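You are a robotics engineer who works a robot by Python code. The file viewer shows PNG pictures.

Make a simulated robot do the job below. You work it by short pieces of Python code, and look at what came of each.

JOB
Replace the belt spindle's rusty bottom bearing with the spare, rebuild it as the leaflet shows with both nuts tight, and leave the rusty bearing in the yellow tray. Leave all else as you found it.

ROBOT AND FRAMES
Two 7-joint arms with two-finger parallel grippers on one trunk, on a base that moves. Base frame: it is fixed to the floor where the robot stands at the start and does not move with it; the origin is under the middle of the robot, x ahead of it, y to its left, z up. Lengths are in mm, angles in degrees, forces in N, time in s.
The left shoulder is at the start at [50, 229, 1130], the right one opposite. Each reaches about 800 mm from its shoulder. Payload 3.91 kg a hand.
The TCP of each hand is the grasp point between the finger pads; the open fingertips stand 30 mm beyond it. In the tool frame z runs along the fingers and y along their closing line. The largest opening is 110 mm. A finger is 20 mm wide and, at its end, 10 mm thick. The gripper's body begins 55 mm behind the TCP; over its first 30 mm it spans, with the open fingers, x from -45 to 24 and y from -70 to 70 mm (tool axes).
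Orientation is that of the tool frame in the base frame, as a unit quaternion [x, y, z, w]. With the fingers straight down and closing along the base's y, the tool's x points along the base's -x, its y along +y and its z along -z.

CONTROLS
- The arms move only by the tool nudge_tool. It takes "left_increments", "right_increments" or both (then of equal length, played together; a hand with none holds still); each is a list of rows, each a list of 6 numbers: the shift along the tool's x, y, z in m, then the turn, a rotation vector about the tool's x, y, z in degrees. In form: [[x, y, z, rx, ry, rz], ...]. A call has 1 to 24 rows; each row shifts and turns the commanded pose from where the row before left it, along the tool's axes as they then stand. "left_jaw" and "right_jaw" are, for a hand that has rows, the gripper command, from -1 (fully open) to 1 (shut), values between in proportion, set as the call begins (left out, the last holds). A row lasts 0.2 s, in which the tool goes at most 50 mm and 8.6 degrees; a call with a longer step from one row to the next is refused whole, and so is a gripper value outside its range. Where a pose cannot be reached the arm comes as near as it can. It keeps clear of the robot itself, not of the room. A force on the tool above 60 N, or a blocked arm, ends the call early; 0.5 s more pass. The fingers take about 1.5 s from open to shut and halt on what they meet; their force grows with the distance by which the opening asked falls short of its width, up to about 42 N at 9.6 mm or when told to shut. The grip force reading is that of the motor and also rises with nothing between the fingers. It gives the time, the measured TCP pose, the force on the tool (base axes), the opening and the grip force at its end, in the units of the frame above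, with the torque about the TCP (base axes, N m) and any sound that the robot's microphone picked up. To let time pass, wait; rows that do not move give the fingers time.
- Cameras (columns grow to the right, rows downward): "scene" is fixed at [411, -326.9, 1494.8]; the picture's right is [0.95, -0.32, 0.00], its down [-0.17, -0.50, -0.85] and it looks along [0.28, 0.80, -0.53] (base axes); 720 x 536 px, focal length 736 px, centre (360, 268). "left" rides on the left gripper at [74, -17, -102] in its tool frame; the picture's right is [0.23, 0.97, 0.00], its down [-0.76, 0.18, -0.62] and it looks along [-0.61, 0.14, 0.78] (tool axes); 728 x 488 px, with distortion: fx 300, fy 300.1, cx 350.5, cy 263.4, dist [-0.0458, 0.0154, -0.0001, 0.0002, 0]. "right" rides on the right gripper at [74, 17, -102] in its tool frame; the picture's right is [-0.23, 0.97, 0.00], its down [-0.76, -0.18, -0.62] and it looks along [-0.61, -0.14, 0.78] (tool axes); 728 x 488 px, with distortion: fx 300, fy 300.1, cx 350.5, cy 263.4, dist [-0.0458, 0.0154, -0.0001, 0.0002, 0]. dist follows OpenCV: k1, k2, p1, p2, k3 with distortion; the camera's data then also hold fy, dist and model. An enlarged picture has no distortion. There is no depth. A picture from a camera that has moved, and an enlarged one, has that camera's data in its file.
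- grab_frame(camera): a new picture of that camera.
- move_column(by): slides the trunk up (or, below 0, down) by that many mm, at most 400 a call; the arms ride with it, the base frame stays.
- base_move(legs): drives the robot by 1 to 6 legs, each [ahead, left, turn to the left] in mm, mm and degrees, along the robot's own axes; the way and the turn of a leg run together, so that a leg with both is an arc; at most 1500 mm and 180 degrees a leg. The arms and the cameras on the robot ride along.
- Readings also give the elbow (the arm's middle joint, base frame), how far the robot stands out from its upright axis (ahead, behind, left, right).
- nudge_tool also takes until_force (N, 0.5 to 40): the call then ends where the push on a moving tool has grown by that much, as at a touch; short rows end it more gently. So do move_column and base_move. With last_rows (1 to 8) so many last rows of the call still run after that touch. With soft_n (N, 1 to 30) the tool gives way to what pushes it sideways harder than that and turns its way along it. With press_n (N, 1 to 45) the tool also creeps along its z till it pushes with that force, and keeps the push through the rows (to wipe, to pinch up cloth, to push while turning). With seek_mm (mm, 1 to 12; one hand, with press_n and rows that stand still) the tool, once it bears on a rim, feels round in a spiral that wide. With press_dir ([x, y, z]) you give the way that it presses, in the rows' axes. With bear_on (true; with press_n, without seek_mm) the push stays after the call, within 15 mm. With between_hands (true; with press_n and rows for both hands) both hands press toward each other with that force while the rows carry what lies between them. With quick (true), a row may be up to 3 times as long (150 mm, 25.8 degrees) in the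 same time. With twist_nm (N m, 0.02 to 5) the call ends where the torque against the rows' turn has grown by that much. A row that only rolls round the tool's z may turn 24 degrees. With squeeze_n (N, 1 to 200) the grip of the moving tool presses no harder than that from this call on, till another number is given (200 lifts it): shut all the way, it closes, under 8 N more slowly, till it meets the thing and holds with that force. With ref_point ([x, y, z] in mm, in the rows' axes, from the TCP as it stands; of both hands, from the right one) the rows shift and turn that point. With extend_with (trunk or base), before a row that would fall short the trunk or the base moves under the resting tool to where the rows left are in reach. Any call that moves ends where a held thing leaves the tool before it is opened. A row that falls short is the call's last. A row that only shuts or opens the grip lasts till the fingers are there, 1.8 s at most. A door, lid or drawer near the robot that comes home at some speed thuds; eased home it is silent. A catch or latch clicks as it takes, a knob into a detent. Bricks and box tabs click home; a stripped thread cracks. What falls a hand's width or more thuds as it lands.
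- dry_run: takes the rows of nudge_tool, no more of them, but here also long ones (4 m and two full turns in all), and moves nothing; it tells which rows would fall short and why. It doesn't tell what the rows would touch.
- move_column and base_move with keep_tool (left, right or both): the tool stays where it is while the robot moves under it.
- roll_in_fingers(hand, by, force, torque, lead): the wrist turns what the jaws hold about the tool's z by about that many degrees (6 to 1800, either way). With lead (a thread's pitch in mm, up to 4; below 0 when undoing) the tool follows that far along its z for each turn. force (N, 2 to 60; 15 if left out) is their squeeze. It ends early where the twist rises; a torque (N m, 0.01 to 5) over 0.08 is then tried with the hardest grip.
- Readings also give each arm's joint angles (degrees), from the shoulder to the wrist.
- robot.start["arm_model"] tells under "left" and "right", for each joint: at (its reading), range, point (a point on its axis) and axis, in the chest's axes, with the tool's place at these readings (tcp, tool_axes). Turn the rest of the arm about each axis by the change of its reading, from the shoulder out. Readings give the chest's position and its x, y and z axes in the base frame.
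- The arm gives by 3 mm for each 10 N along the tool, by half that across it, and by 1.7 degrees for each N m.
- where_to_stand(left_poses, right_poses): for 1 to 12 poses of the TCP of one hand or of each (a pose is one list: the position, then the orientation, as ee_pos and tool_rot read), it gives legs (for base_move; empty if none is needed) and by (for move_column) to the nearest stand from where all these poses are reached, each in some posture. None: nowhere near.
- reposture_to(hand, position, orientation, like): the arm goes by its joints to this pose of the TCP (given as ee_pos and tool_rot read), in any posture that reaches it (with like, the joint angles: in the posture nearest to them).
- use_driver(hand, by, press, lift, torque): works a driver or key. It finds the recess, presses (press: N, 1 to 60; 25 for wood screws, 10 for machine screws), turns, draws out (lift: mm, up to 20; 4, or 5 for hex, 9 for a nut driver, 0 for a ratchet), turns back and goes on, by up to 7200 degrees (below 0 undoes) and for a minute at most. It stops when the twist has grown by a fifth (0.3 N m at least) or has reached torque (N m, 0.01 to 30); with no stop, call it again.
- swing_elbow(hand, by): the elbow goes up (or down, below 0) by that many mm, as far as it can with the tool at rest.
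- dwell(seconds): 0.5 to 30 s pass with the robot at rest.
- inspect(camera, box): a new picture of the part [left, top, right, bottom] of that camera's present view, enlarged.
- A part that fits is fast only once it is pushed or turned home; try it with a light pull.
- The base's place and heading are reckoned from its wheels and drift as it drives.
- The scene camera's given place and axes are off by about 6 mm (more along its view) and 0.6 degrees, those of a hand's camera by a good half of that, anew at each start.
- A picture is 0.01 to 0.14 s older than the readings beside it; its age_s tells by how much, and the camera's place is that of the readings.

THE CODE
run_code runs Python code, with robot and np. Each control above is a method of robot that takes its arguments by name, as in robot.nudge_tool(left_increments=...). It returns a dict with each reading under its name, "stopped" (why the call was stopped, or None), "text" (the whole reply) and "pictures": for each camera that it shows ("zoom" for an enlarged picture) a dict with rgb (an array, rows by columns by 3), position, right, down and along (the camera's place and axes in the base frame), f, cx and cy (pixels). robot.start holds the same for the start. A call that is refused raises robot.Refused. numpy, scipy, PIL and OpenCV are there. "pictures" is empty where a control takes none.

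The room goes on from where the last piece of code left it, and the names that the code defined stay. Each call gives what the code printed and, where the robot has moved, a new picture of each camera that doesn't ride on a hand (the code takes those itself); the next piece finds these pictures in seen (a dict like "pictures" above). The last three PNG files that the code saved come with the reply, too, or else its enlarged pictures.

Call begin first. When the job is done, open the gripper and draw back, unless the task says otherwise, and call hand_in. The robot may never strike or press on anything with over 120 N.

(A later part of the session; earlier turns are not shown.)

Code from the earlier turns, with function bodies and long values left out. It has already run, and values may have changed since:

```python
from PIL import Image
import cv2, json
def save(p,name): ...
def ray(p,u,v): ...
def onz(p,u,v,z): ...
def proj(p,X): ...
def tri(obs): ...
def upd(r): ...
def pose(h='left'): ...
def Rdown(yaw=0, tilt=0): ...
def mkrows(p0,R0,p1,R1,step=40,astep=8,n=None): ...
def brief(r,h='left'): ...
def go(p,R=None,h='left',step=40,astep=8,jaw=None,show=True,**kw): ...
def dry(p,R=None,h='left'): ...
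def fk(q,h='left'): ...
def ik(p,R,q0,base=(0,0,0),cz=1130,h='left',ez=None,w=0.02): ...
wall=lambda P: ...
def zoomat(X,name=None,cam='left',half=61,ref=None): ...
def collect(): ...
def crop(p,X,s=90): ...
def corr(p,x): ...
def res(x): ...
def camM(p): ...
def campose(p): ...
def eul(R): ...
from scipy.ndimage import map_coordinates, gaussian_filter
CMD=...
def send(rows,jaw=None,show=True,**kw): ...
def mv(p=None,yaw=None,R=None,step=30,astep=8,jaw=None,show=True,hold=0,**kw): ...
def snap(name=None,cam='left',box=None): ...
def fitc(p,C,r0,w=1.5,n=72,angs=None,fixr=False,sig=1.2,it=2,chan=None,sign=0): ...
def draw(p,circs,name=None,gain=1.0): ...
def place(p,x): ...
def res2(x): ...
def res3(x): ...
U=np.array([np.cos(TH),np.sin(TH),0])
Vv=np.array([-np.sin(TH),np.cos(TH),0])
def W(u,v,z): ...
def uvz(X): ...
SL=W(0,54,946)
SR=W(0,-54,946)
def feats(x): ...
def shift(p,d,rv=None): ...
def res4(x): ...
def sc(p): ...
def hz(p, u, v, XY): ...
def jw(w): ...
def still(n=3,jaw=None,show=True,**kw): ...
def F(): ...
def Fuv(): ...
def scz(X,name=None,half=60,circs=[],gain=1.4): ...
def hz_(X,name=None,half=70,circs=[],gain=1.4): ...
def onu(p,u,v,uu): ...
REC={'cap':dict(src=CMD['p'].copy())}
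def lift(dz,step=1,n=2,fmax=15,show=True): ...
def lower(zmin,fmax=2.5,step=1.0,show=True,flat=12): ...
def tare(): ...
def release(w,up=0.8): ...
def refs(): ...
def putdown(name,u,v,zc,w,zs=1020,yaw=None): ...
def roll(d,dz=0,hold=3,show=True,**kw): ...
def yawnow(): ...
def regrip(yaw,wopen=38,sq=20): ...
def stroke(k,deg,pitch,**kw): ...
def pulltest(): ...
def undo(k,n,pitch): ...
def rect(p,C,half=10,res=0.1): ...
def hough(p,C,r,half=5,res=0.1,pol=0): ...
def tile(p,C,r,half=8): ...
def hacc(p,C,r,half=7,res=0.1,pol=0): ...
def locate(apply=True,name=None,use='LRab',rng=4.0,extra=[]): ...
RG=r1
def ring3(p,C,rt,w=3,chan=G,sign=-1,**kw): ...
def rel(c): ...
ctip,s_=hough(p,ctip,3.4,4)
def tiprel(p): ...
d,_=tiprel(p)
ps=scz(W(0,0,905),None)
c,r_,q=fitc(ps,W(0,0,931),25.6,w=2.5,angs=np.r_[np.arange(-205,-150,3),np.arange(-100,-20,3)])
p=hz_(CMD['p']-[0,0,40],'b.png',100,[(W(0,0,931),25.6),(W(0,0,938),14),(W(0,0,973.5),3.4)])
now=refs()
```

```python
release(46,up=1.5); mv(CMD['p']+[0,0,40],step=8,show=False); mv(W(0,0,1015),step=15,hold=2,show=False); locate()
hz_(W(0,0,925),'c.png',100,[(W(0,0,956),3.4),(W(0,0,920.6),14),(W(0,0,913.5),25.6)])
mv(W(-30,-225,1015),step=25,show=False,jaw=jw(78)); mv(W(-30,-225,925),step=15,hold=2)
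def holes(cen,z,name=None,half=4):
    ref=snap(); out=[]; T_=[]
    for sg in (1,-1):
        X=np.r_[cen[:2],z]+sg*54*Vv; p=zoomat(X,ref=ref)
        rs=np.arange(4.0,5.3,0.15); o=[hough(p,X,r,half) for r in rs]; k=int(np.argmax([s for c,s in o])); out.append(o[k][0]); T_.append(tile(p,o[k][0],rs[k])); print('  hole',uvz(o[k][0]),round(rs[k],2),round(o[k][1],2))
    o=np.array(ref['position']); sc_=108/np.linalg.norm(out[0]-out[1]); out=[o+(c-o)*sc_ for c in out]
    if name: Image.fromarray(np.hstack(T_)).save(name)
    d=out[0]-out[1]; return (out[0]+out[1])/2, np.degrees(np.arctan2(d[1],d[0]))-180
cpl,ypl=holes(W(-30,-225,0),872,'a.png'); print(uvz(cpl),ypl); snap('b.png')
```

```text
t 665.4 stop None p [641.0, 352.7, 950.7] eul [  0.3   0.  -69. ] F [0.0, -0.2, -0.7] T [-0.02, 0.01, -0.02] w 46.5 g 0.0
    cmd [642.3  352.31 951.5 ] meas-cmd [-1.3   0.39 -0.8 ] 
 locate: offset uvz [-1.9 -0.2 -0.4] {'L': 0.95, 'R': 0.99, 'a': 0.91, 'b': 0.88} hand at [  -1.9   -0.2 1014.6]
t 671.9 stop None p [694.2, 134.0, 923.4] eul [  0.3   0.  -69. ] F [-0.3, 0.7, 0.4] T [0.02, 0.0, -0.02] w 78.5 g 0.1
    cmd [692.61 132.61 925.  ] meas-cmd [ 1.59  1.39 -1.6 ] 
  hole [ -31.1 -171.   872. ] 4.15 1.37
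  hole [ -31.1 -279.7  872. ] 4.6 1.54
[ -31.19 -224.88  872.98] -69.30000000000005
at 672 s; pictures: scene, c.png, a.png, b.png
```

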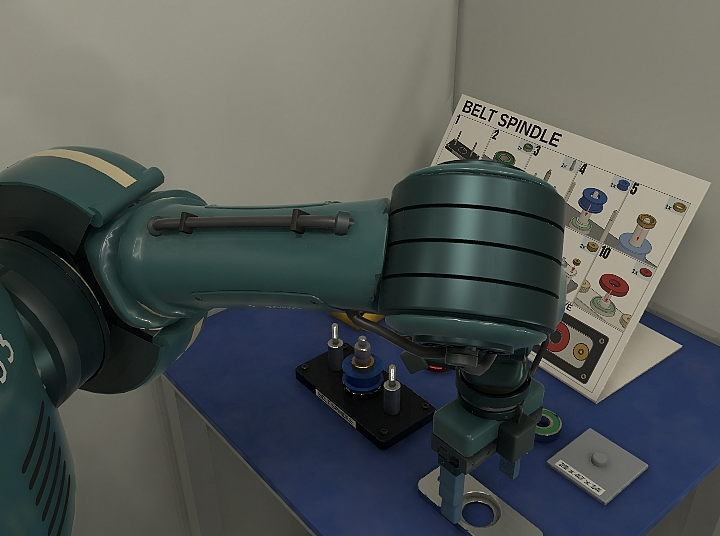

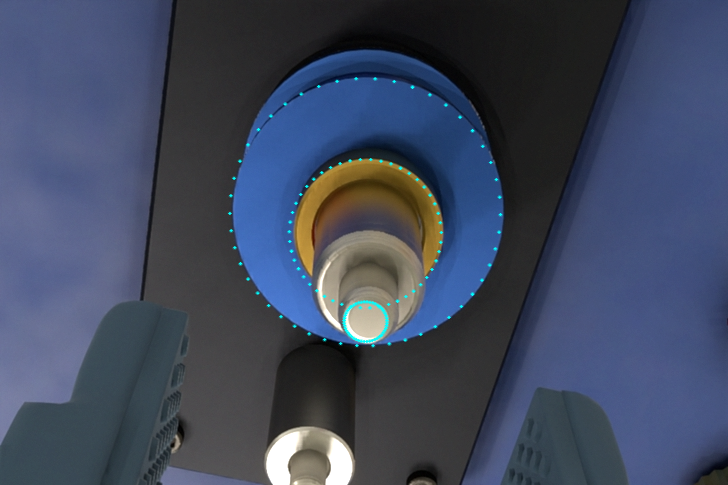

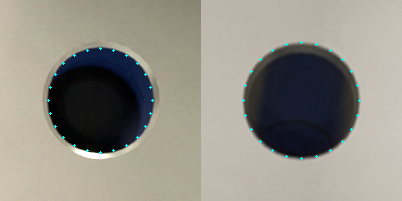

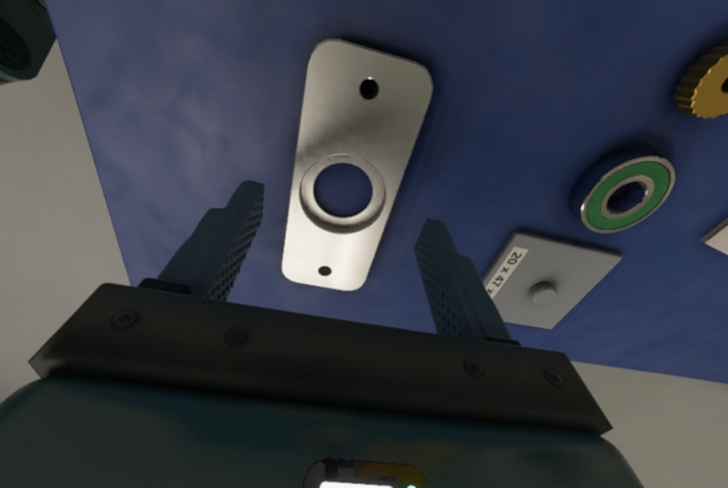

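```python
mv(cpl+[0,0,30],step=6,hold=2,show=False); cpl,ypl=holes(cpl,cpl[2]); print(rel(cpl),ypl)
mv(cpl+[0,0,21.5],step=3,hold=3)
still(8,jaw=1,squeeze_n=200)
if lift(8,step=2):
    mv(np.r_[CMD['p'][:2],1010],step=15,show=False,hold=2)
    ch,yh=holes(CMD['p'],CMD['p'][2]-21.5,'a.png'); HELD=rel(ch); print('held',HELD,yh,eul(pose()[1]))
    mv(W(0,0,1010),step=20,show=False); mv(W(-HELD[0],-HELD[1],995),step=5,hold=2)
    locate(use='ab',apply=False,name='b.png')
    snap('c.png')
```

```text
hole [ -31.39 -169.98  872.98] 4.15 1.42
  hole [ -31.49 -277.38  872.98] 4.6 1.46
[ -0.17   0.8  -30.72] -69.35334801020085
t 674.7 stop None p [691.9, 134.0, 892.6] eul [  0.3   0.1 -69. ] F [-0.6, 0.0, -0.5] T [-0.01, 0.02, 0.01] w 78.5 g 0.0
    cmd [691.02 132.99 893.76] meas-cmd [ 0.88  1.01 -1.16] 
t 676.9 stop None p [692.0, 134.1, 892.7] eul [  0.3   0.1 -69. ] F [-0.7, -0.5, 0.1] T [-0.01, -0.05, 0.0] w 57.8 g 42.0
    cmd [691.02 132.99 893.76] meas-cmd [ 0.98  1.11 -1.06] 
  z 897.8 F [-0.77 -0.35 -1.7 ] T [0.0, -0.04, 0.0] w 57.8 
  z 901.8 F [ 0.27 -0.42 -1.3 ] T [-0.03, 0.0, 0.0] w 57.8 
  hole [ -31.66 -169.98  988.5 ] 4.15 0.95
  hole [ -31.46 -277.58  988.5 ] 4.6 1.47
held [ -0.14   0.03 -21.95] -69.19350239120915 [  0.35   0.1  -68.97]
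t 684.9 stop None p [641.5, 353.1, 993.0] eul [  0.3   0.1 -69. ] F [0.3, 0.8, -1.8] T [0.02, -0.01, -0.02] w 57.8 g 41.6
    cmd [641.29 353.71 995.  ] meas-cmd [ 0.21 -0.61 -2.  ] 
 locate: offset uvz [0.2 0.7 0. ] {'b': 1.0} hand at [  0.34   0.67 995.  ]
at 685 s; pictures: scene, a.png, b.png, c.png
```

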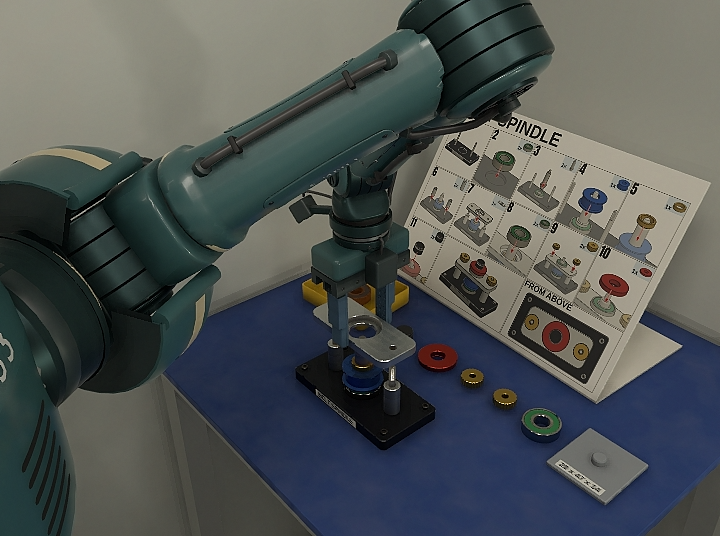

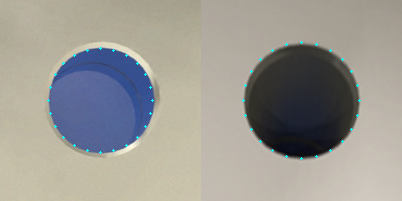

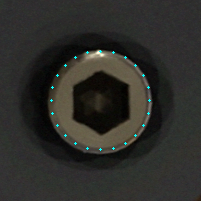

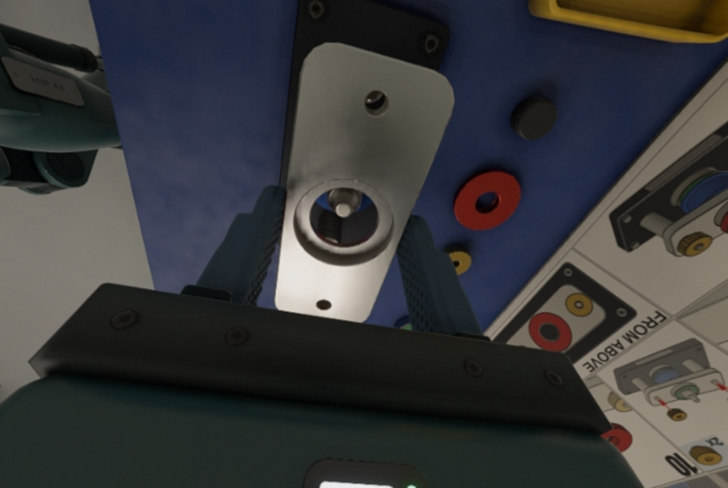

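```python
mv(W(0,-0.4,981),step=4,hold=3)
locate(use='bT',apply=False,name='c.png')
zt=CMD['p'][2]-22
p=hz_(SL,'a.png',61,[(SL,2.85),(W(0,54,zt),4.6)],gain=1.5)
ps=scz(W(0,-20,950),'b.png',circs=[(W(0,-54,zt),4.6),(W(0,0,zt),24.2)],gain=1.5)
c,s_=hough(ps,W(0,-54,zt),4.5,3); print('scene hole',uvz(c))
```

```text
t 686.4 stop None p [642.6, 355.1, 979.1] eul [  0.3   0.1 -69. ] F [0.0, -0.4, -2.1] T [0.01, 0.02, 0.0] w 57.8 g 41.4
    cmd [641.28 353.32 981.  ] meas-cmd [ 1.32  1.78 -1.9 ] 
 locate: offset uvz [1.3 0.9 0.2] {'b': 1.0, 'T': 1.0} hand at [  1.3   0.5 981.2]
scene hole [  1.6 -54.1 959. ]
at 686 s; pictures: scene, c.png, a.png, b.png
```

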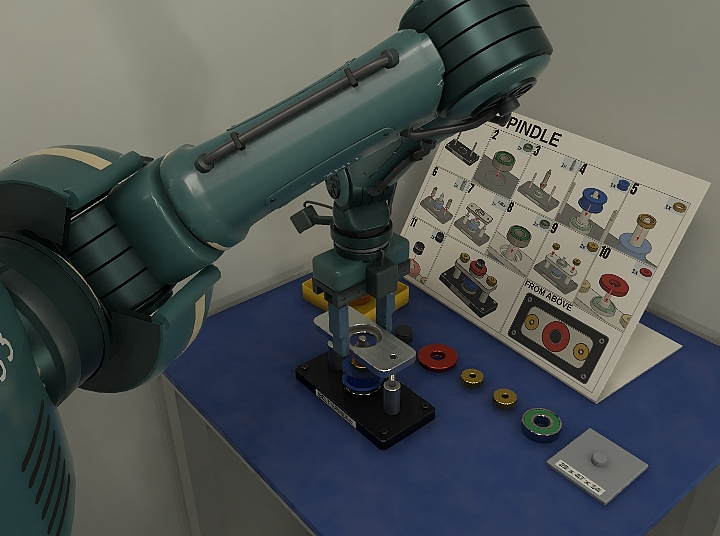

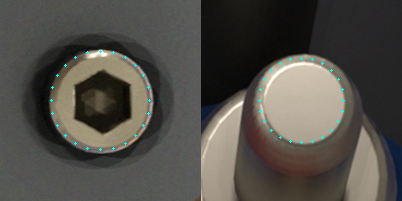

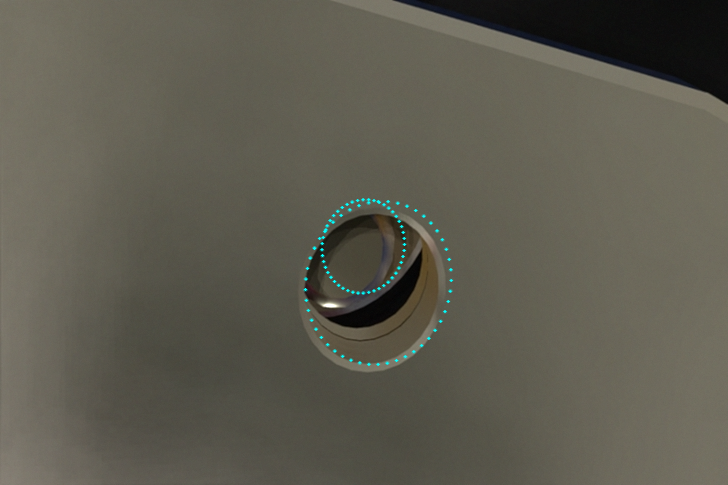

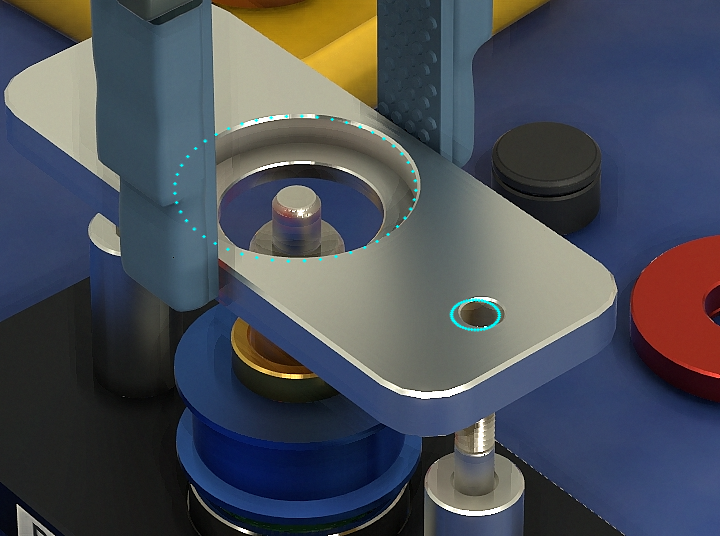

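```python
CMD['p']=CMD['p']+1.2*U+0.8*Vv
mv(W(0.1,0,980),hold=3); locate(use='bT',apply=False)
tare(); 
if not lower(970,step=1,fmax=5): lower(954,step=2,fmax=6) or lower(945,step=1,fmax=6)
now=refs()
Image.fromarray(np.hstack([REC['plate']['r0']['scene']['rgb'],now['scene']['rgb']])).save('b.png')
```

```text
t 687.3 stop None p [639.7, 354.5, 978.9] eul [  0.3   0.1 -69. ] F [-0.1, 0.0, -1.9] T [0.0, 0.04, 0.02] w 57.8 g 41.8
    cmd [641.24 353.73 980.  ] meas-cmd [-1.54  0.77 -1.1 ] 
 locate: offset uvz [-0.3  0.5  0.6] {'b': 0.99, 'T': 0.99} hand at [ -0.2   0.5 980.6]
  z 979.0 (meas 977.2) F [-0.58 -0.96  0.  ] T [-0.02, -0.03, -0.03] w 57.8 
  z 978.0 (meas 977.1) F [-0.23 -0.34  0.2 ] T [-0.01, 0.01, 0.01] w 57.8 
  z 977.0 (meas 974.7) F [-0.68 -1.24 -0.4 ] T [-0.01, -0.04, -0.03] w 57.8 
  z 976.0 (meas 974.8) F [-0.12  0.26 -0.4 ] T [0.0, 0.02, 0.0] w 57.8 
  z 975.0 (meas 974.1) F [-1.88  0.39  0.9 ] T [-0.01, 0.03, -0.06] w 57.8 
  z 974.0 (meas 972.3) F [-1.59 -0.25  1.3 ] T [0.01, 0.0, -0.01] w 57.8 
  z 973.0 (meas 971.5) F [-0.95 -0.82  0.3 ] T [0.01, 0.01, -0.01] w 57.8 
  z 972.0 (meas 970.5) F [-0.1  -0.82  0.9 ] T [0.0, 0.01, -0.02] w 57.8 
  z 971.0 (meas 969.5) F [-0.34 -0.62 -0.3 ] T [-0.02, -0.01, 0.0] w 57.8 
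  z 970.0 (meas 968.4) F [-0.11 -1.14  0.2 ] T [-0.04, -0.01, -0.06] w 57.8 
  z 968.0 (meas 966.2) F [-1.39  0.85  0.6 ] T [-0.03, 0.01, 0.03] w 57.8 
  z 966.0 (meas 964.0) F [-0.14 -0.37 -0.1 ] T [-0.01, 0.02, 0.01] w 57.8 
  z 964.0 (meas 963.0) F [-0.27 -1.29 -0.3 ] T [-0.01, 0.02, 0.02] w 57.8 
  z 962.0 (meas 960.5) F [-0.97  0.26  0.  ] T [-0.04, 0.01, -0.01] w 57.8 
  z 960.0 (meas 959.3) F [-0.   -1.71  0.3 ] T [-0.03, 0.04, -0.05] w 57.8 
  z 958.0 (meas 958.9) F [-0.69 -0.7   5.7 ] T [-0.05, 0.02, -0.03] w 57.8 
  z 956.0 (meas 958.9) F [-0.05 -0.41  8.8 ] T [-0.03, 0.02, -0.03] w 57.8
at 704 s; pictures: scene, b.png
```

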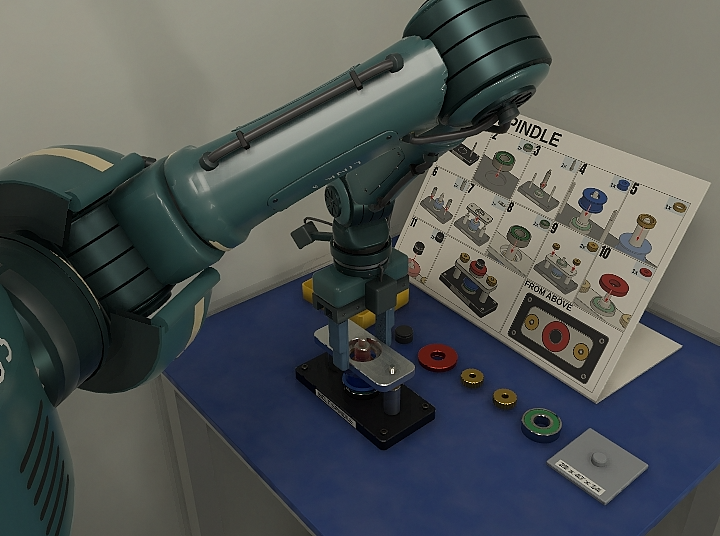

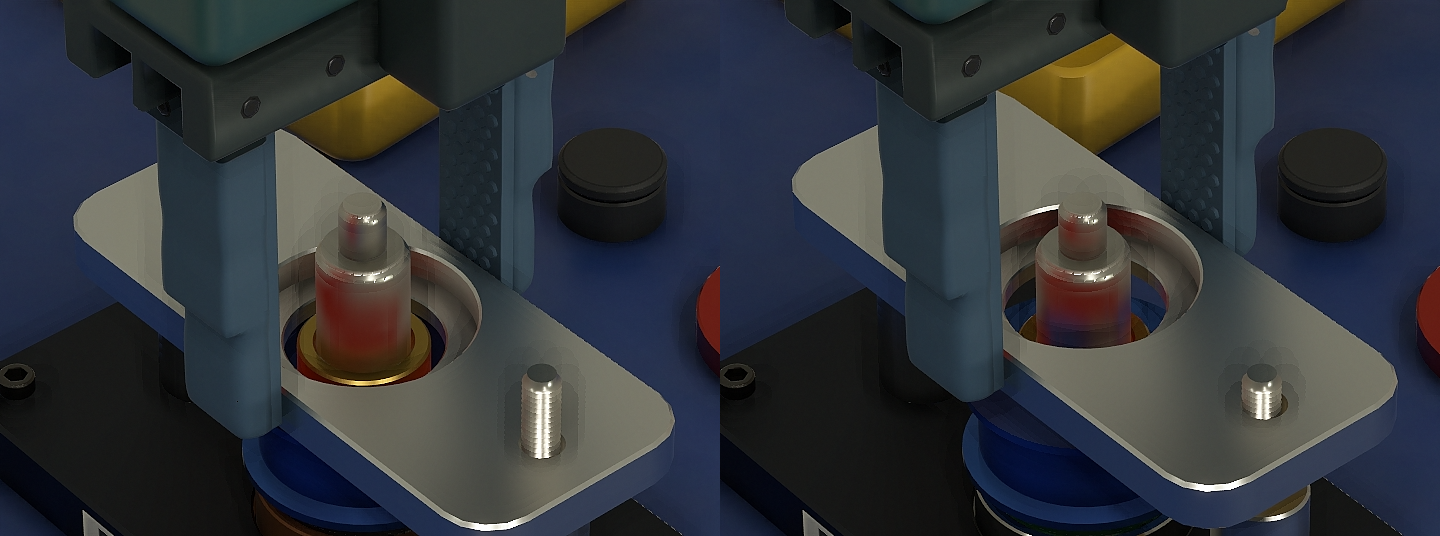

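```python
mv(CMD['p']+[0,0,4],hold=3)
locate(use='LRb',apply=False)
pL=hz_(SL-[0,0,4],None); pR=hz_(SR-[0,0,4],None); ps=scz(SR,None)
def up(p,X,s=100,k=3,gain=1.5): return cv2.resize(np.clip(crop(p,X,s)[0]*gain,0,255).astype(np.uint8),None,fx=k,fy=k,interpolation=cv2.INTER_CUBIC)
Image.fromarray(np.hstack([up(pL,SL-[0,0,4],120,2),up(pR,SR-[0,0,4],60,4,0.9),up(ps,SR-[0,0,4],60,4,1.2)])).save('a.png')
```

```text
t 704.8 stop None p [640.4, 353.5, 958.9] eul [  0.3   0.1 -69. ] F [0.1, 1.6, -0.5] T [-0.01, -0.02, 0.02] w 57.8 g 41.7
    cmd [641.24 353.73 960.  ] meas-cmd [-0.84 -0.23 -1.1 ] 
 locate: offset uvz [ 0.  -0.3  0.4] {'L': 0.97, 'R': 0.97, 'b': 0.89} hand at [  0.1  -0.3 960.4]
at 705 s; pictures: scene, a.png
```

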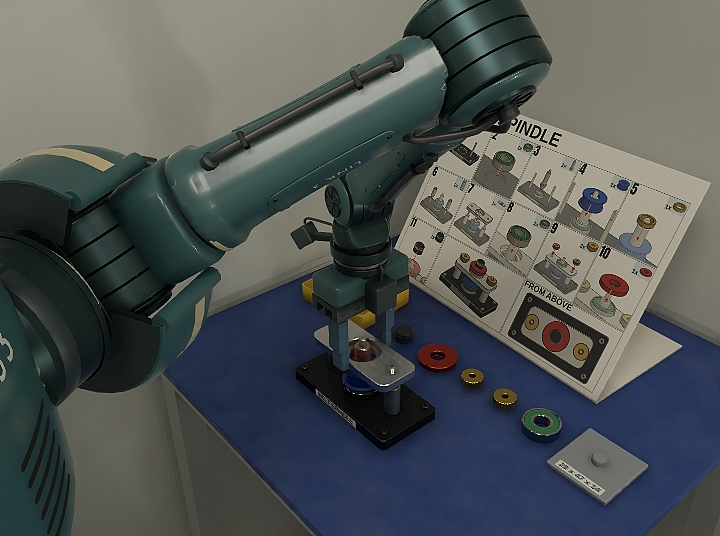

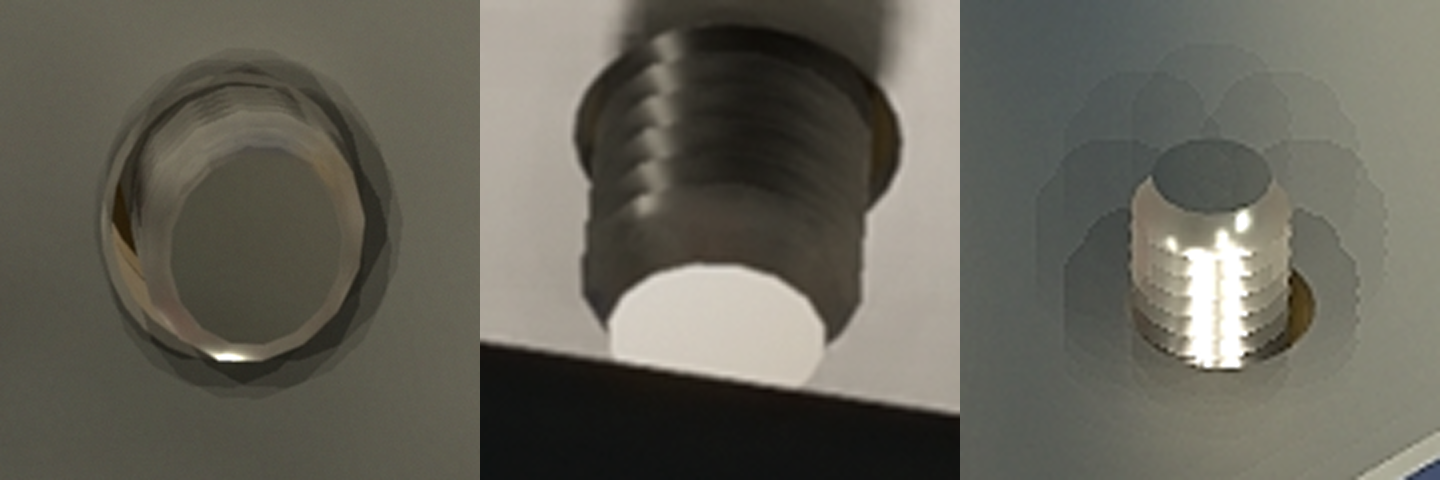

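```python
mv(CMD['p']+[0,0,1.5]+0.6*Vv,hold=3)
ps=scz(SR,None); im1=up(ps,SR-[0,0,4],60,4,1.2)
lower(945,step=1,fmax=6)
now=refs(); ps=scz(SR,None)
Image.fromarray(np.hstack([im1,up(ps,SR-[0,0,8],60,4,1.2)])).save('a.png')
Image.fromarray(np.hstack([REC['plate']['r0']['scene']['rgb'],now['scene']['rgb']])).save('b.png')
```

```text
t 705.7 stop None p [641.4, 353.3, 959.3] eul [  0.3   0.  -69.1] F [0.6, -1.5, -2.3] T [-0.01, -0.02, -0.01] w 57.8 g 41.4
    cmd [641.02 354.29 961.5 ] meas-cmd [ 0.38 -0.99 -2.2 ] 
  z 960.5 (meas 958.8) F [-0.59 -1.27 -1.  ] T [-0.02, 0.01, -0.04] w 57.8 
  z 959.5 (meas 959.1) F [-0.25 -1.51  2.5 ] T [0.12, 0.05, 0.01] w 57.8 
  z 958.5 (meas 958.7) F [ 1.46 -2.37  3.4 ] T [-0.23, -0.1, 0.07] w 57.8 
  z 957.5 (meas 956.1) F [ 0.35 -1.63 -0.6 ] T [0.01, 0.01, 0.04] w 57.8 
  z 956.5 (meas 956.2) F [-0.32 -0.84  0.2 ] T [-0.01, -0.02, -0.01] w 57.8 
  z 955.5 (meas 953.9) F [-1.38 -0.55 -0.4 ] T [0.0, 0.0, -0.03] w 57.8 
  z 954.5 (meas 953.6) F [-0.9  -0.41 -0.6 ] T [-0.01, 0.03, -0.05] w 57.8 
  z 953.5 (meas 951.6) F [-1.31 -0.36 -0.3 ] T [-0.01, 0.0, -0.03] w 57.8 
  z 952.5 (meas 952.2) F [-0.48 -0.99  0.2 ] T [0.01, 0.01, -0.01] w 57.8 
  z 951.5 (meas 949.6) F [-0.21 -1.42 -0.2 ] T [-0.01, 0.05, 0.01] w 57.8 
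  z 950.5 (meas 948.6) F [-0.44 -1.44  0.9 ] T [0.0, -0.03, -0.02] w 57.8 
  z 949.5 (meas 948.2) F [-1.38 -1.4   1.8 ] T [-0.01, -0.03, -0.02] w 57.8 
  z 948.5 (meas 948.2) F [-1.17 -0.84  5.1 ] T [0.01, -0.01, -0.01] w 57.8 
  z 947.5 (meas 948.2) F [-0.64 -0.29  6.8 ] T [-0.04, 0.01, 0.01] w 57.8
at 718 s; pictures: scene, a.png, b.png
```

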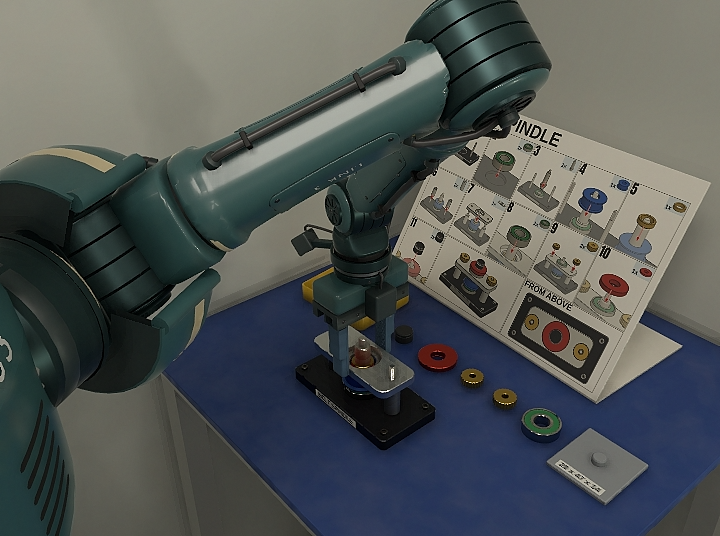

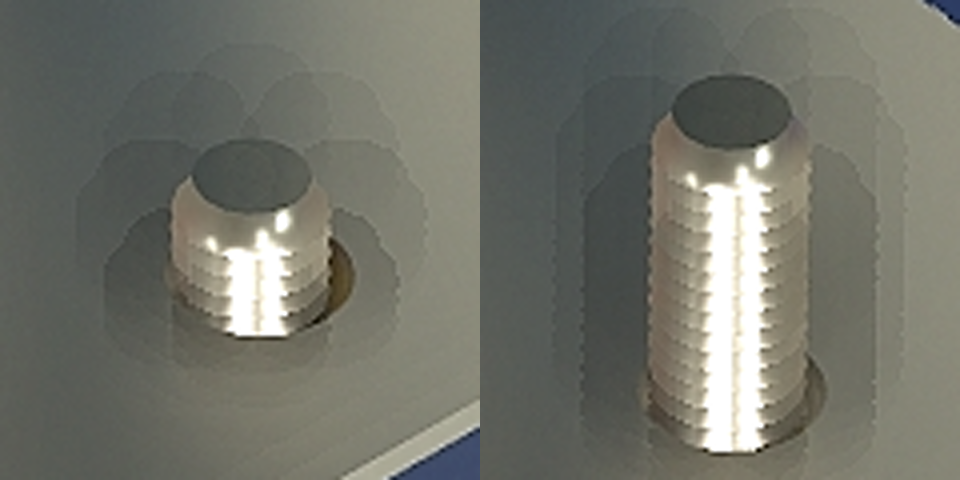

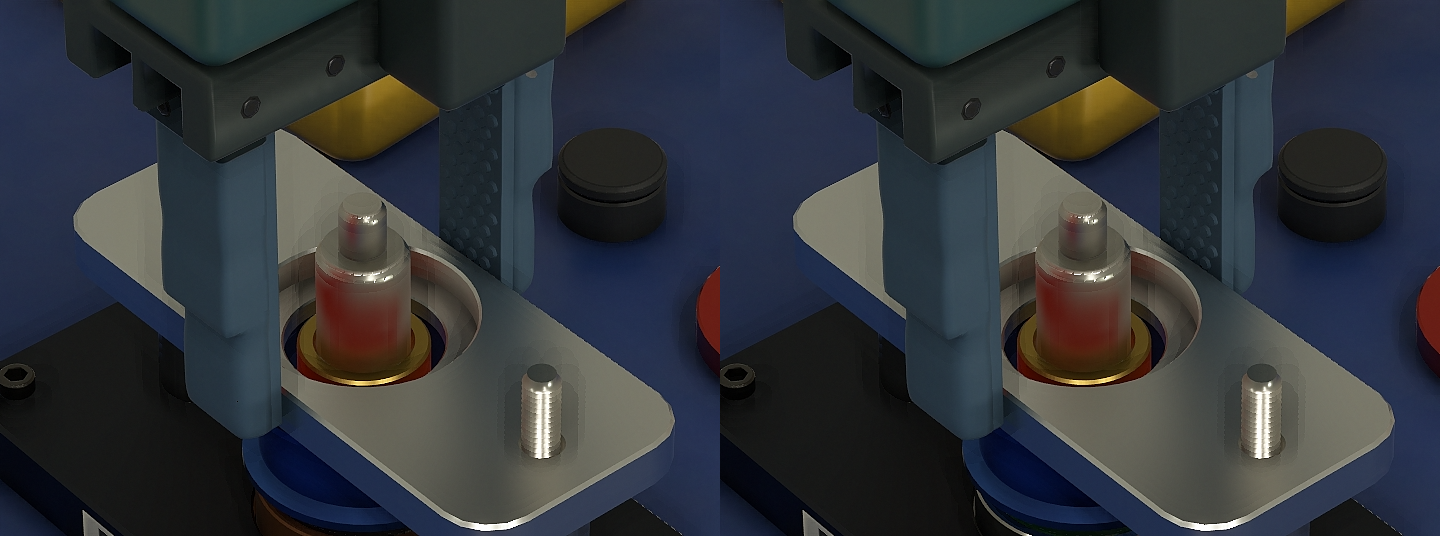

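```python
release(76,up=1.7); mv(CMD['p']+[0,0,40],step=8,show=False); mv(W(0,0,1010),step=15,hold=2,show=False); locate()
mv(W(125,-186,1010),step=25,show=False,jaw=jw(66)); mv(W(125,-186,925),step=15,hold=2)
c=W(125,-186,875)
p=hz_(c,None,90); c,q=ring3(p,c,RG); print(uvz(c),q)
mv(c+[0,0,30],step=5,hold=2,show=False); p=hz_(c,None,100); c,q=ring3(p,c,RG); print('rel',rel(c),q)
for i in range(2):
    mv(c+[0,0,24.8],step=3,hold=3,show=False); p=hz_(c,None,100); c,q=ring3(p,c,RG); print('rel',rel(c),q)
    if np.abs(rel(c)-[0,0,-24.8]).max()<0.7: break
still(8,jaw=1,squeeze_n=200)
if lift(8,step=2):
    p=hz_(CMD['p']-[0,0,24],None,100); c,q=ring3(p,CMD['p']-[0,0,24],RG); HELD=rel(c); print('held',HELD,q)
    mv(np.r_[CMD['p'][:2],1015],step=15,show=False); mv(W(0,0,1015),step=20,show=False); mv(W(-HELD[0],-HELD[1],1000),step=5,hold=2); locate()
    mv(W(-HELD[0],-HELD[1],990),step=3,hold=2); locate(name='c.png')
    hz_(CMD['p']-[0,0,30],'a.png',100); scz(W(0,0,945),'b.png')
```

```text
t 721.3 stop None p [641.4, 353.9, 948.7] eul [  0.3   0.  -69.1] F [-0.8, -0.1, -0.3] T [0.0, 0.02, -0.04] w 75.3 g 0.0
    cmd [641.02 354.29 949.2 ] meas-cmd [ 0.38 -0.39 -0.5 ] 
 locate: offset uvz [ 0.3 -0.8  0.8] {'L': 0.9, 'R': 0.99, 'a': 0.94, 'b': 0.92} hand at [   0.3   -0.8 1010.8]
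t 727.6 stop None p [822.9, 226.1, 922.2] eul [  0.2  -0.1 -69.1] F [-0.6, -0.2, 0.2] T [-0.04, -0.01, 0.02] w 65.6 g 0.0
    cmd [823.82 223.88 925.  ] meas-cmd [-0.92  2.22 -2.8 ] 
[ 125.48 -186.84  876.38] 1.0
rel [ -1.19   0.23 -30.26] 1.0
rel [  0.62   0.49 -24.6 ] 1.0
t 732.2 stop None p [824.5, 224.0, 899.5] eul [  0.2  -0.1 -69.1] F [0.6, 0.4, -0.5] T [0.01, -0.03, 0.01] w 45.8 g 41.4
    cmd [823.37 223.07 900.92] meas-cmd [ 1.13  0.93 -1.42] 
  z 904.9 F [-0.22 -0.02 -1.  ] T [0.01, 0.03, -0.01] w 45.8 
  z 908.9 F [-0.08  0.35 -0.5 ] T [0.02, -0.01, 0.02] w 45.8 
held [ -0.21   0.58 -24.78] 1.0
t 740.1 stop None p [640.3, 353.4, 998.0] eul [  0.3   0.  -69.1] F [-0.1, 0.3, -1.4] T [0.01, 0.01, 0.03] w 45.8 g 41.3
    cmd [ 641.55  353.23 1000.  ] meas-cmd [-1.25  0.17 -2.  ] 
 locate: offset uvz [-0.9  0.8 -1.6] {'L': 0.9, 'R': 0.98, 'b': 0.87} hand at [ -0.69   0.22 998.4 ]
t 741.2 stop None p [642.6, 354.1, 988.5] eul [  0.2  -0.1 -69.1] F [-0.3, 0.3, -1.5] T [0.0, 0.02, 0.02] w 45.8 g 41.2
    cmd [641.55 353.23 990.  ] meas-cmd [ 1.05  0.87 -1.5 ] 
 locate: offset uvz [ 1.   0.1 -0.2] {'L': 0.97, 'R': 1.0, 'b': 0.97} hand at [  1.21  -0.48 989.8 ]
at 741 s; pictures: scene, c.png, a.png, b.png
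```

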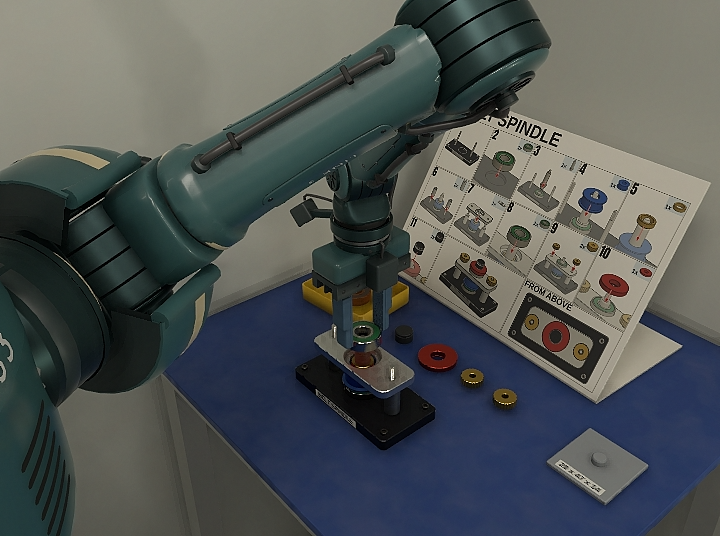

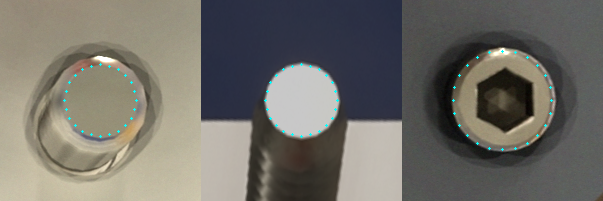

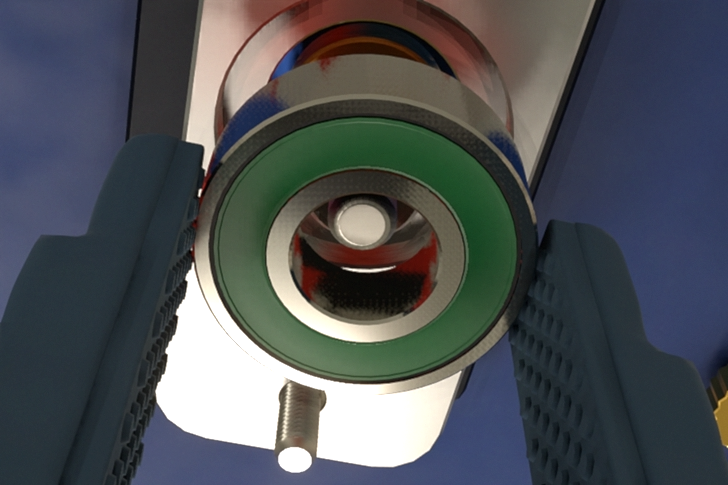

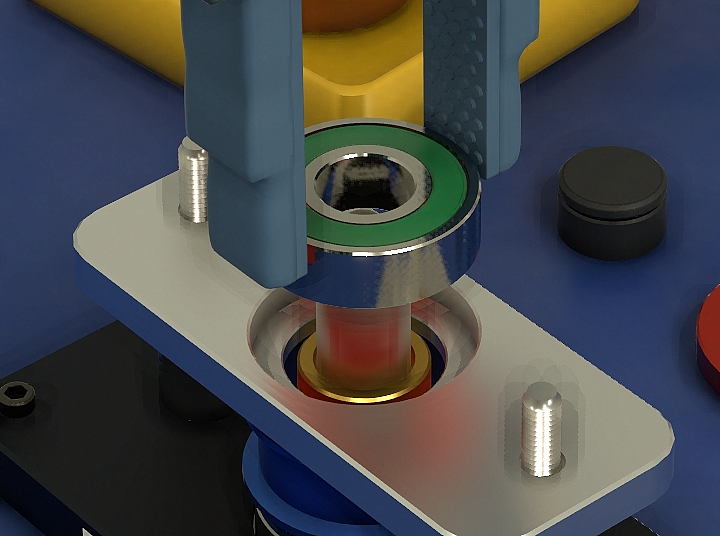

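```python
def trim(tu,tv,z,gain=0.7,n=3,tol=0.4,use='LR',dz=0.7):
    for i in range(n):
        cur=uvz(CMD['p']); mv(W(cur[0]+gain*(tu-cur[0]),cur[1]+gain*(tv-cur[1]),z-i*dz),step=3,hold=3,show=False); locate(use=use,rng=3)
        cur=uvz(CMD['p'])
        if np.hypot(cur[0]-tu,cur[1]-tv)<tol: break
trim(-HELD[0],-HELD[1],987)
tare()
lower(979,step=1,fmax=5) or lower(969,step=2,fmax=5) or lower(955,step=1,fmax=6)
now=refs()
Image.fromarray(np.hstack([REC['tb']['r0']['scene']['rgb'],now['scene']['rgb']])).save('b.png')
```

```text
locate: offset uvz [-0.7 -0.1  0.2] {'L': 0.98, 'R': 0.99} hand at [ -0.19  -0.65 987.2 ]
 locate: offset uvz [ 0.1 -0.3  0.4] {'L': 0.98, 'R': 0.99} hand at [  0.19  -0.9  986.7 ]
  z 985.7 (meas 985.8) F [-0.63  1.73 -0.3 ] T [-0.02, 0.0, -0.01] w 45.8 
  z 984.7 (meas 982.7) F [-0.2   0.61  0.5 ] T [-0.02, 0.0, -0.01] w 45.8 
  z 983.7 (meas 982.3) F [-0.15  1.02 -0.1 ] T [0.02, 0.01, -0.02] w 45.8 
  z 982.7 (meas 981.2) F [ 0.04  0.09 -0.3 ] T [-0.01, 0.0, 0.0] w 45.8 
  z 981.7 (meas 980.8) F [-1.44  1.29 -0.7 ] T [-0.06, 0.0, -0.01] w 45.8 
  z 980.7 (meas 979.7) F [-0.57  2.46  0.  ] T [0.11, -0.03, 0.01] w 45.8 
  z 979.7 (meas 979.1) F [-0.55  1.38 -0.3 ] T [0.02, -0.01, 0.0] w 45.8 
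  z 979.0 (meas 978.8) F [-0.98 -0.06  0.4 ] T [-0.01, -0.01, -0.03] w 45.8 
  z 977.0 (meas 974.8) F [ 0.39  0.17 -0.3 ] T [-0.01, 0.0, -0.01] w 45.8 
  z 975.0 (meas 974.3) F [-0.18  1.78  0.  ] T [0.02, 0.0, 0.02] w 45.8 
  z 973.0 (meas 971.3) F [-0.93  2.06 -1.  ] T [0.0, 0.01, 0.0] w 45.8 
  z 971.0 (meas 969.4) F [-1.37  1.48  0.8 ] T [-0.04, 0.06, -0.01] w 45.8 
  z 969.0 (meas 967.1) F [-0.5   0.94  0.4 ] T [-0.02, 0.06, -0.02] w 45.8 
  z 968.0 (meas 966.9) F [-0.19  0.07  0.3 ] T [-0.03, -0.03, -0.01] w 45.8 
  z 967.0 (meas 966.9) F [-0.48 -0.14  0.  ] T [0.02, 0.04, -0.02] w 45.8 
  z 966.0 (meas 965.4) F [1.48 1.37 0.3 ] T [0.03, 0.0, -0.04] w 45.8 
  z 965.0 (meas 963.6) F [1.01 1.54 0.7 ] T [0.02, -0.03, 0.0] w 45.8 
  z 964.0 (meas 962.9) F [-0.84  0.32  0.  ] T [0.03, -0.01, 0.0] w 45.8 
  z 963.0 (meas 961.1) F [-0.81  0.41 -0.1 ] T [0.02, 0.02, 0.02] w 45.8 
  z 962.0 (meas 960.7) F [-0.14  0.48  0.2 ] T [-0.02, -0.03, 0.02] w 45.8 
  z 961.0 (meas 959.9) F [-0.26  0.74  1.  ] T [0.04, -0.01, 0.01] w 45.8 
  z 960.0 (meas 959.6) F [-0.56  0.21 -1.  ] T [-0.03, 0.0, 0.0] w 45.8 
  z 959.0 (meas 959.6) F [-0.55  0.53  2.2 ] T [-0.04, 0.0, -0.01] w 45.8 
  z 958.0 (meas 959.6) F [-0.21  0.29  4.2 ] T [-0.02, 0.03, 0.01] w 45.8 
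  z 957.0 (meas 959.6) F [-0.61  0.66  5.7 ] T [-0.02, 0.02, -0.01] w 45.8 
  z 956.0 (meas 959.6) F [-0.53  0.31  9.  ] T [-0.04, 0.07, -0.02] w 45.8
at 768 s; pictures: scene, b.png
```

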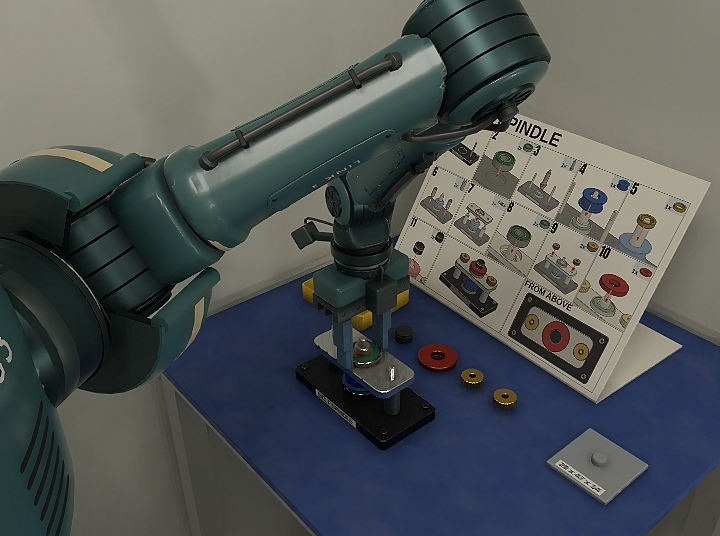

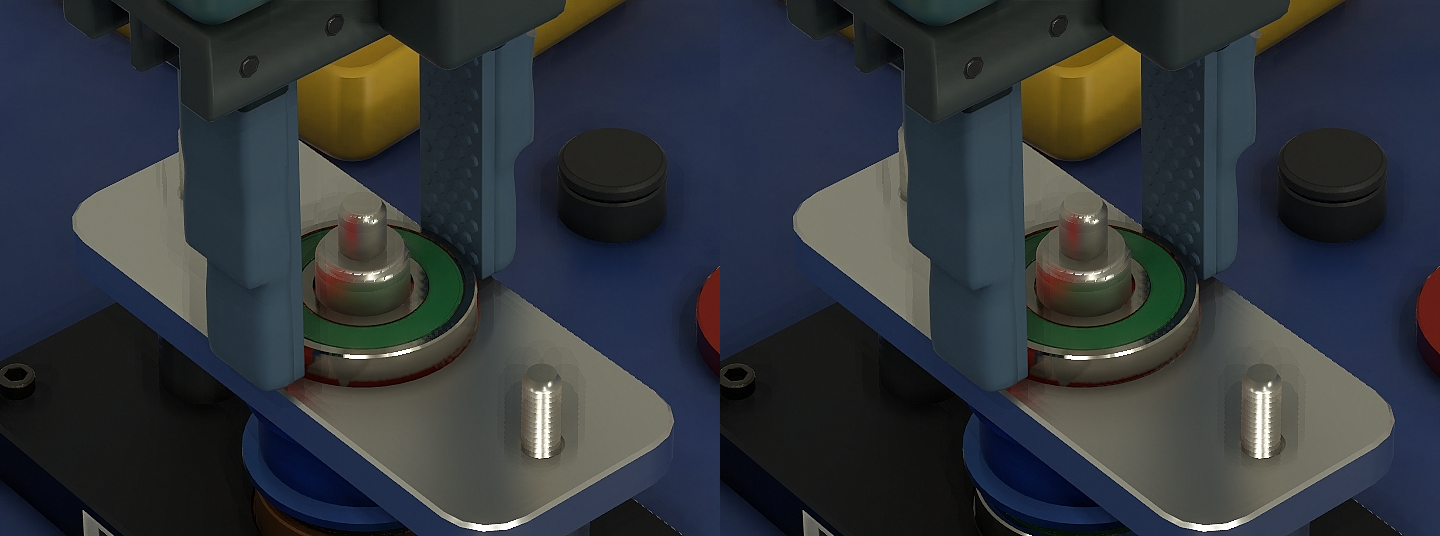

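```python
release(64,up=3); mv(CMD['p']+[0,0,40],step=8,show=False); mv(W(0,0,1010),step=15,hold=2,show=False); locate()
def nutfit(p,C,half=4):
    # hole first, then the knurl's far arc for scale
    c,s_=hough(p,C,4.5,half)
    im,g=rect(p,c,18,0.1); y=cv2.GaussianBlur(im.astype(np.float32)@np.array([0.6,0.4,-1],np.float32),(0,0),1)
    A=np.radians(np.arange(-150,-30,0.5)); rs=np.arange(12.5,16.5,0.05); R_=[]
    for a in A:
        pr=map_coordinates(y,[180+10*rs*np.sin(a),180+10*rs*np.cos(a)],order=1); R_.append(rs[np.argmin(np.gradient(pr))])
    return c,float(np.median(R_)),s_
def picknut(v0):
    mv(W(125,v0,1010),step=25,show=False,jaw=jw(46)); mv(W(125,v0,920),step=15,hold=2,show=False)
    c=W(125,v0,877.7)
    p=hz_(c,None,61); c,r_,s_=nutfit(p,c); print(uvz(c),r_,s_)
    mv(c+[0,0,28],step=5,hold=2,show=False); p=hz_(c,None,61); c,r_,s_=nutfit(p,c); print('rel',rel(c),r_,s_)
    for i in range(2):
        mv(c+[0,0,23],step=3,hold=3,show=False); p=hz_(c,None,61); c,r_,s_=nutfit(p,c); print('rel',rel(c),r_,s_)
        if np.abs(rel(c)[:2]).max()<0.7: break
    draw(p,[(c,4.5),(c,14.4)],'a.png')
    still(8,jaw=1,squeeze_n=25)
    ok=lift(8,step=2)
    p=hz_(CMD['p']-[0,0,23],None,61); c,r_,s_=nutfit(p,CMD['p']-[0,0,23]); print('held',rel(c),r_,s_)
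    return rel(c)
HELD=picknut(-130)
mv(np.r_[CMD['p'][:2],1015],step=15,show=False); mv(W(0,54,1015),step=20,show=False); mv(W(-HELD[0],54-HELD[1],995),step=5,hold=2); locate(use='abT',name='c.png')
snap('b.png')
```

```text
t 770.7 stop None p [641.9, 353.9, 959.7] eul [  0.3   0.  -69.1] F [-0.2, -0.2, -0.3] T [-0.01, 0.03, -0.04] w 64.0 g 0.0
    cmd [641.64 352.92 959.  ] meas-cmd [0.26 0.98 0.7 ] 
 locate: offset uvz [-0.2  0.3 -0.4] {'L': 0.84, 'R': 0.97, 'a': 0.91, 'b': 0.93} hand at [  -0.2    0.3 1009.6]
[ 123.9 -126.   877.7] 13.600000000000016 0.8565754555648194
rel [  0.9  -0.1 -28. ] 13.550000000000015 1.2981646696567313
rel [  0.5   0.2 -23. ] 13.650000000000016 1.3287221010829677
t 781.3 stop None p [803.9, 278.4, 898.5] eul [  0.3   0.  -69.1] F [-0.4, 0.5, -0.5] T [0.01, 0.01, 0.0] w 29.2 g 24.3
    cmd [802.46 279.85 900.7 ] meas-cmd [ 1.44 -1.45 -2.2 ] 
  z 904.7 F [-0.28  0.11 -1.  ] T [0.03, 0.02, 0.01] w 29.2 
  z 908.7 F [ 0.07  0.19 -0.7 ] T [0.01, -0.01, 0.02] w 29.2 
held [ -0.3   0.3 -23. ] 13.700000000000017 1.3255643560200012
t 789.2 stop None p [625.0, 403.3, 994.5] eul [  0.2  -0.  -69. ] F [0.0, 0.1, -0.9] T [0.0, 0.02, -0.04] w 29.2 g 24.0
    cmd [622.44 404.03 995.  ] meas-cmd [ 2.56 -0.73 -0.5 ] 
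 locate: offset uvz [ 2.  -0.9  0.4] {'a': 0.97, 'b': 1.0, 'T': 1.0} hand at [  2.3  52.8 995.4]
at 789 s; pictures: scene, a.png, c.png, b.png
```

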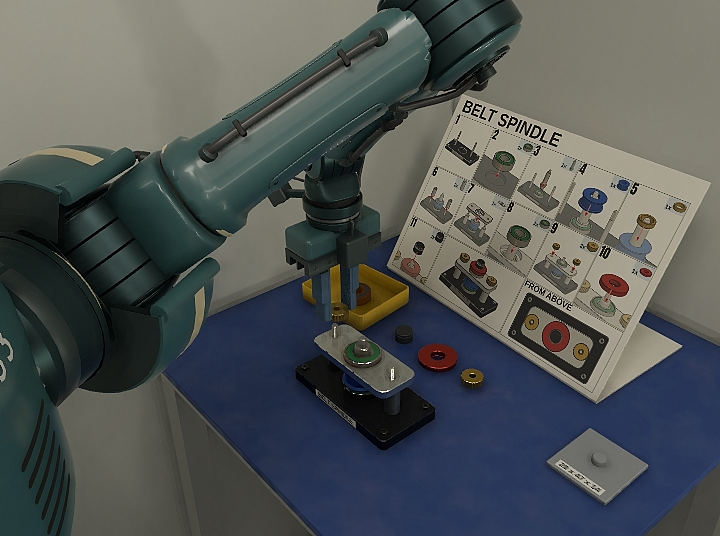

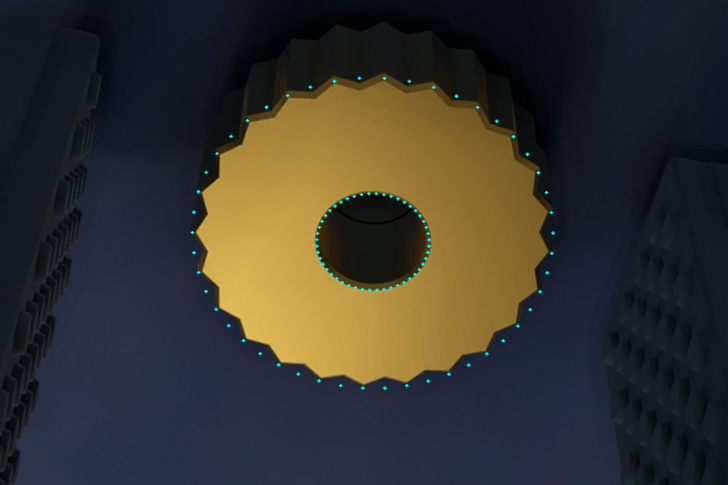

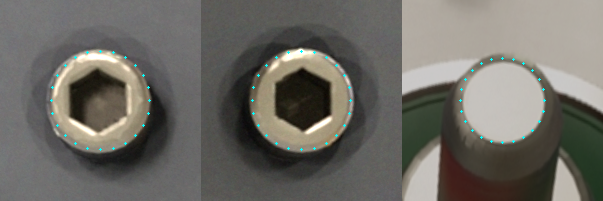

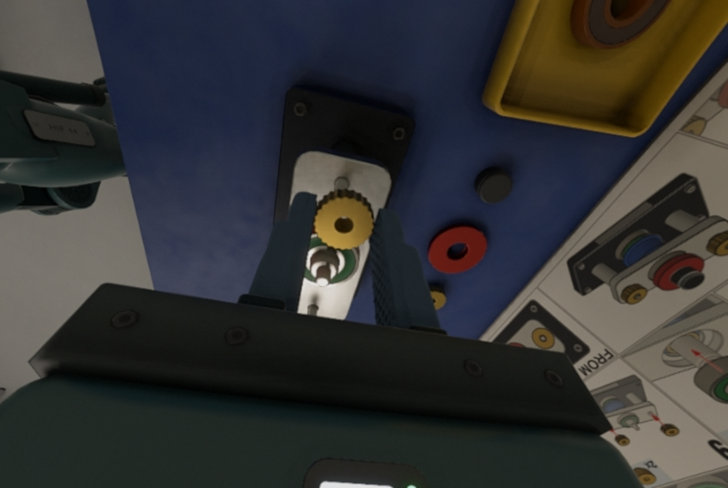

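```python
trim(-HELD[0],54-HELD[1],989,use='abT')
scz(SL,'a.png',gain=1.6)
tare(); lower(966,step=1,fmax=3)
scz(SL,'b.png',gain=1.6); hz_(CMD['p']-[0,0,23],'c.png',61)
```

```text
locate: offset uvz [-0.4  0.8  0. ] {'a': 0.99, 'b': 0.96, 'T': 0.99} hand at [  0.5   54.23 989.  ]
 locate: offset uvz [-0.5 -0.4 -0.4] {'a': 0.99, 'b': 0.98, 'T': 0.99} hand at [ -0.14  53.46 987.9 ]
 locate: offset uvz [-0.4 -0.1  0.4] {'a': 0.97, 'b': 0.98, 'T': 1.0} hand at [ -0.23  53.53 988.  ]
  z 987.0 (meas 984.2) F [-0.11  1.11 -0.9 ] T [-0.04, -0.01, 0.0] w 29.2 
  z 986.0 (meas 984.2) F [-0.06  0.13 -1.4 ] T [0.0, 0.0, 0.03] w 29.2 
  z 985.0 (meas 984.2) F [-0.16 -0.15 -1.  ] T [0.01, 0.0, 0.02] w 29.2 
  z 984.0 (meas 983.9) F [1.04 2.17 1.8 ] T [0.1, -0.06, -0.02] w 29.2 
  z 983.0 (meas 982.9) F [-0.18  1.78  3.7 ] T [0.05, 0.06, -0.02] w 28.7
at 798 s; pictures: scene, a.png, b.png, c.png
```

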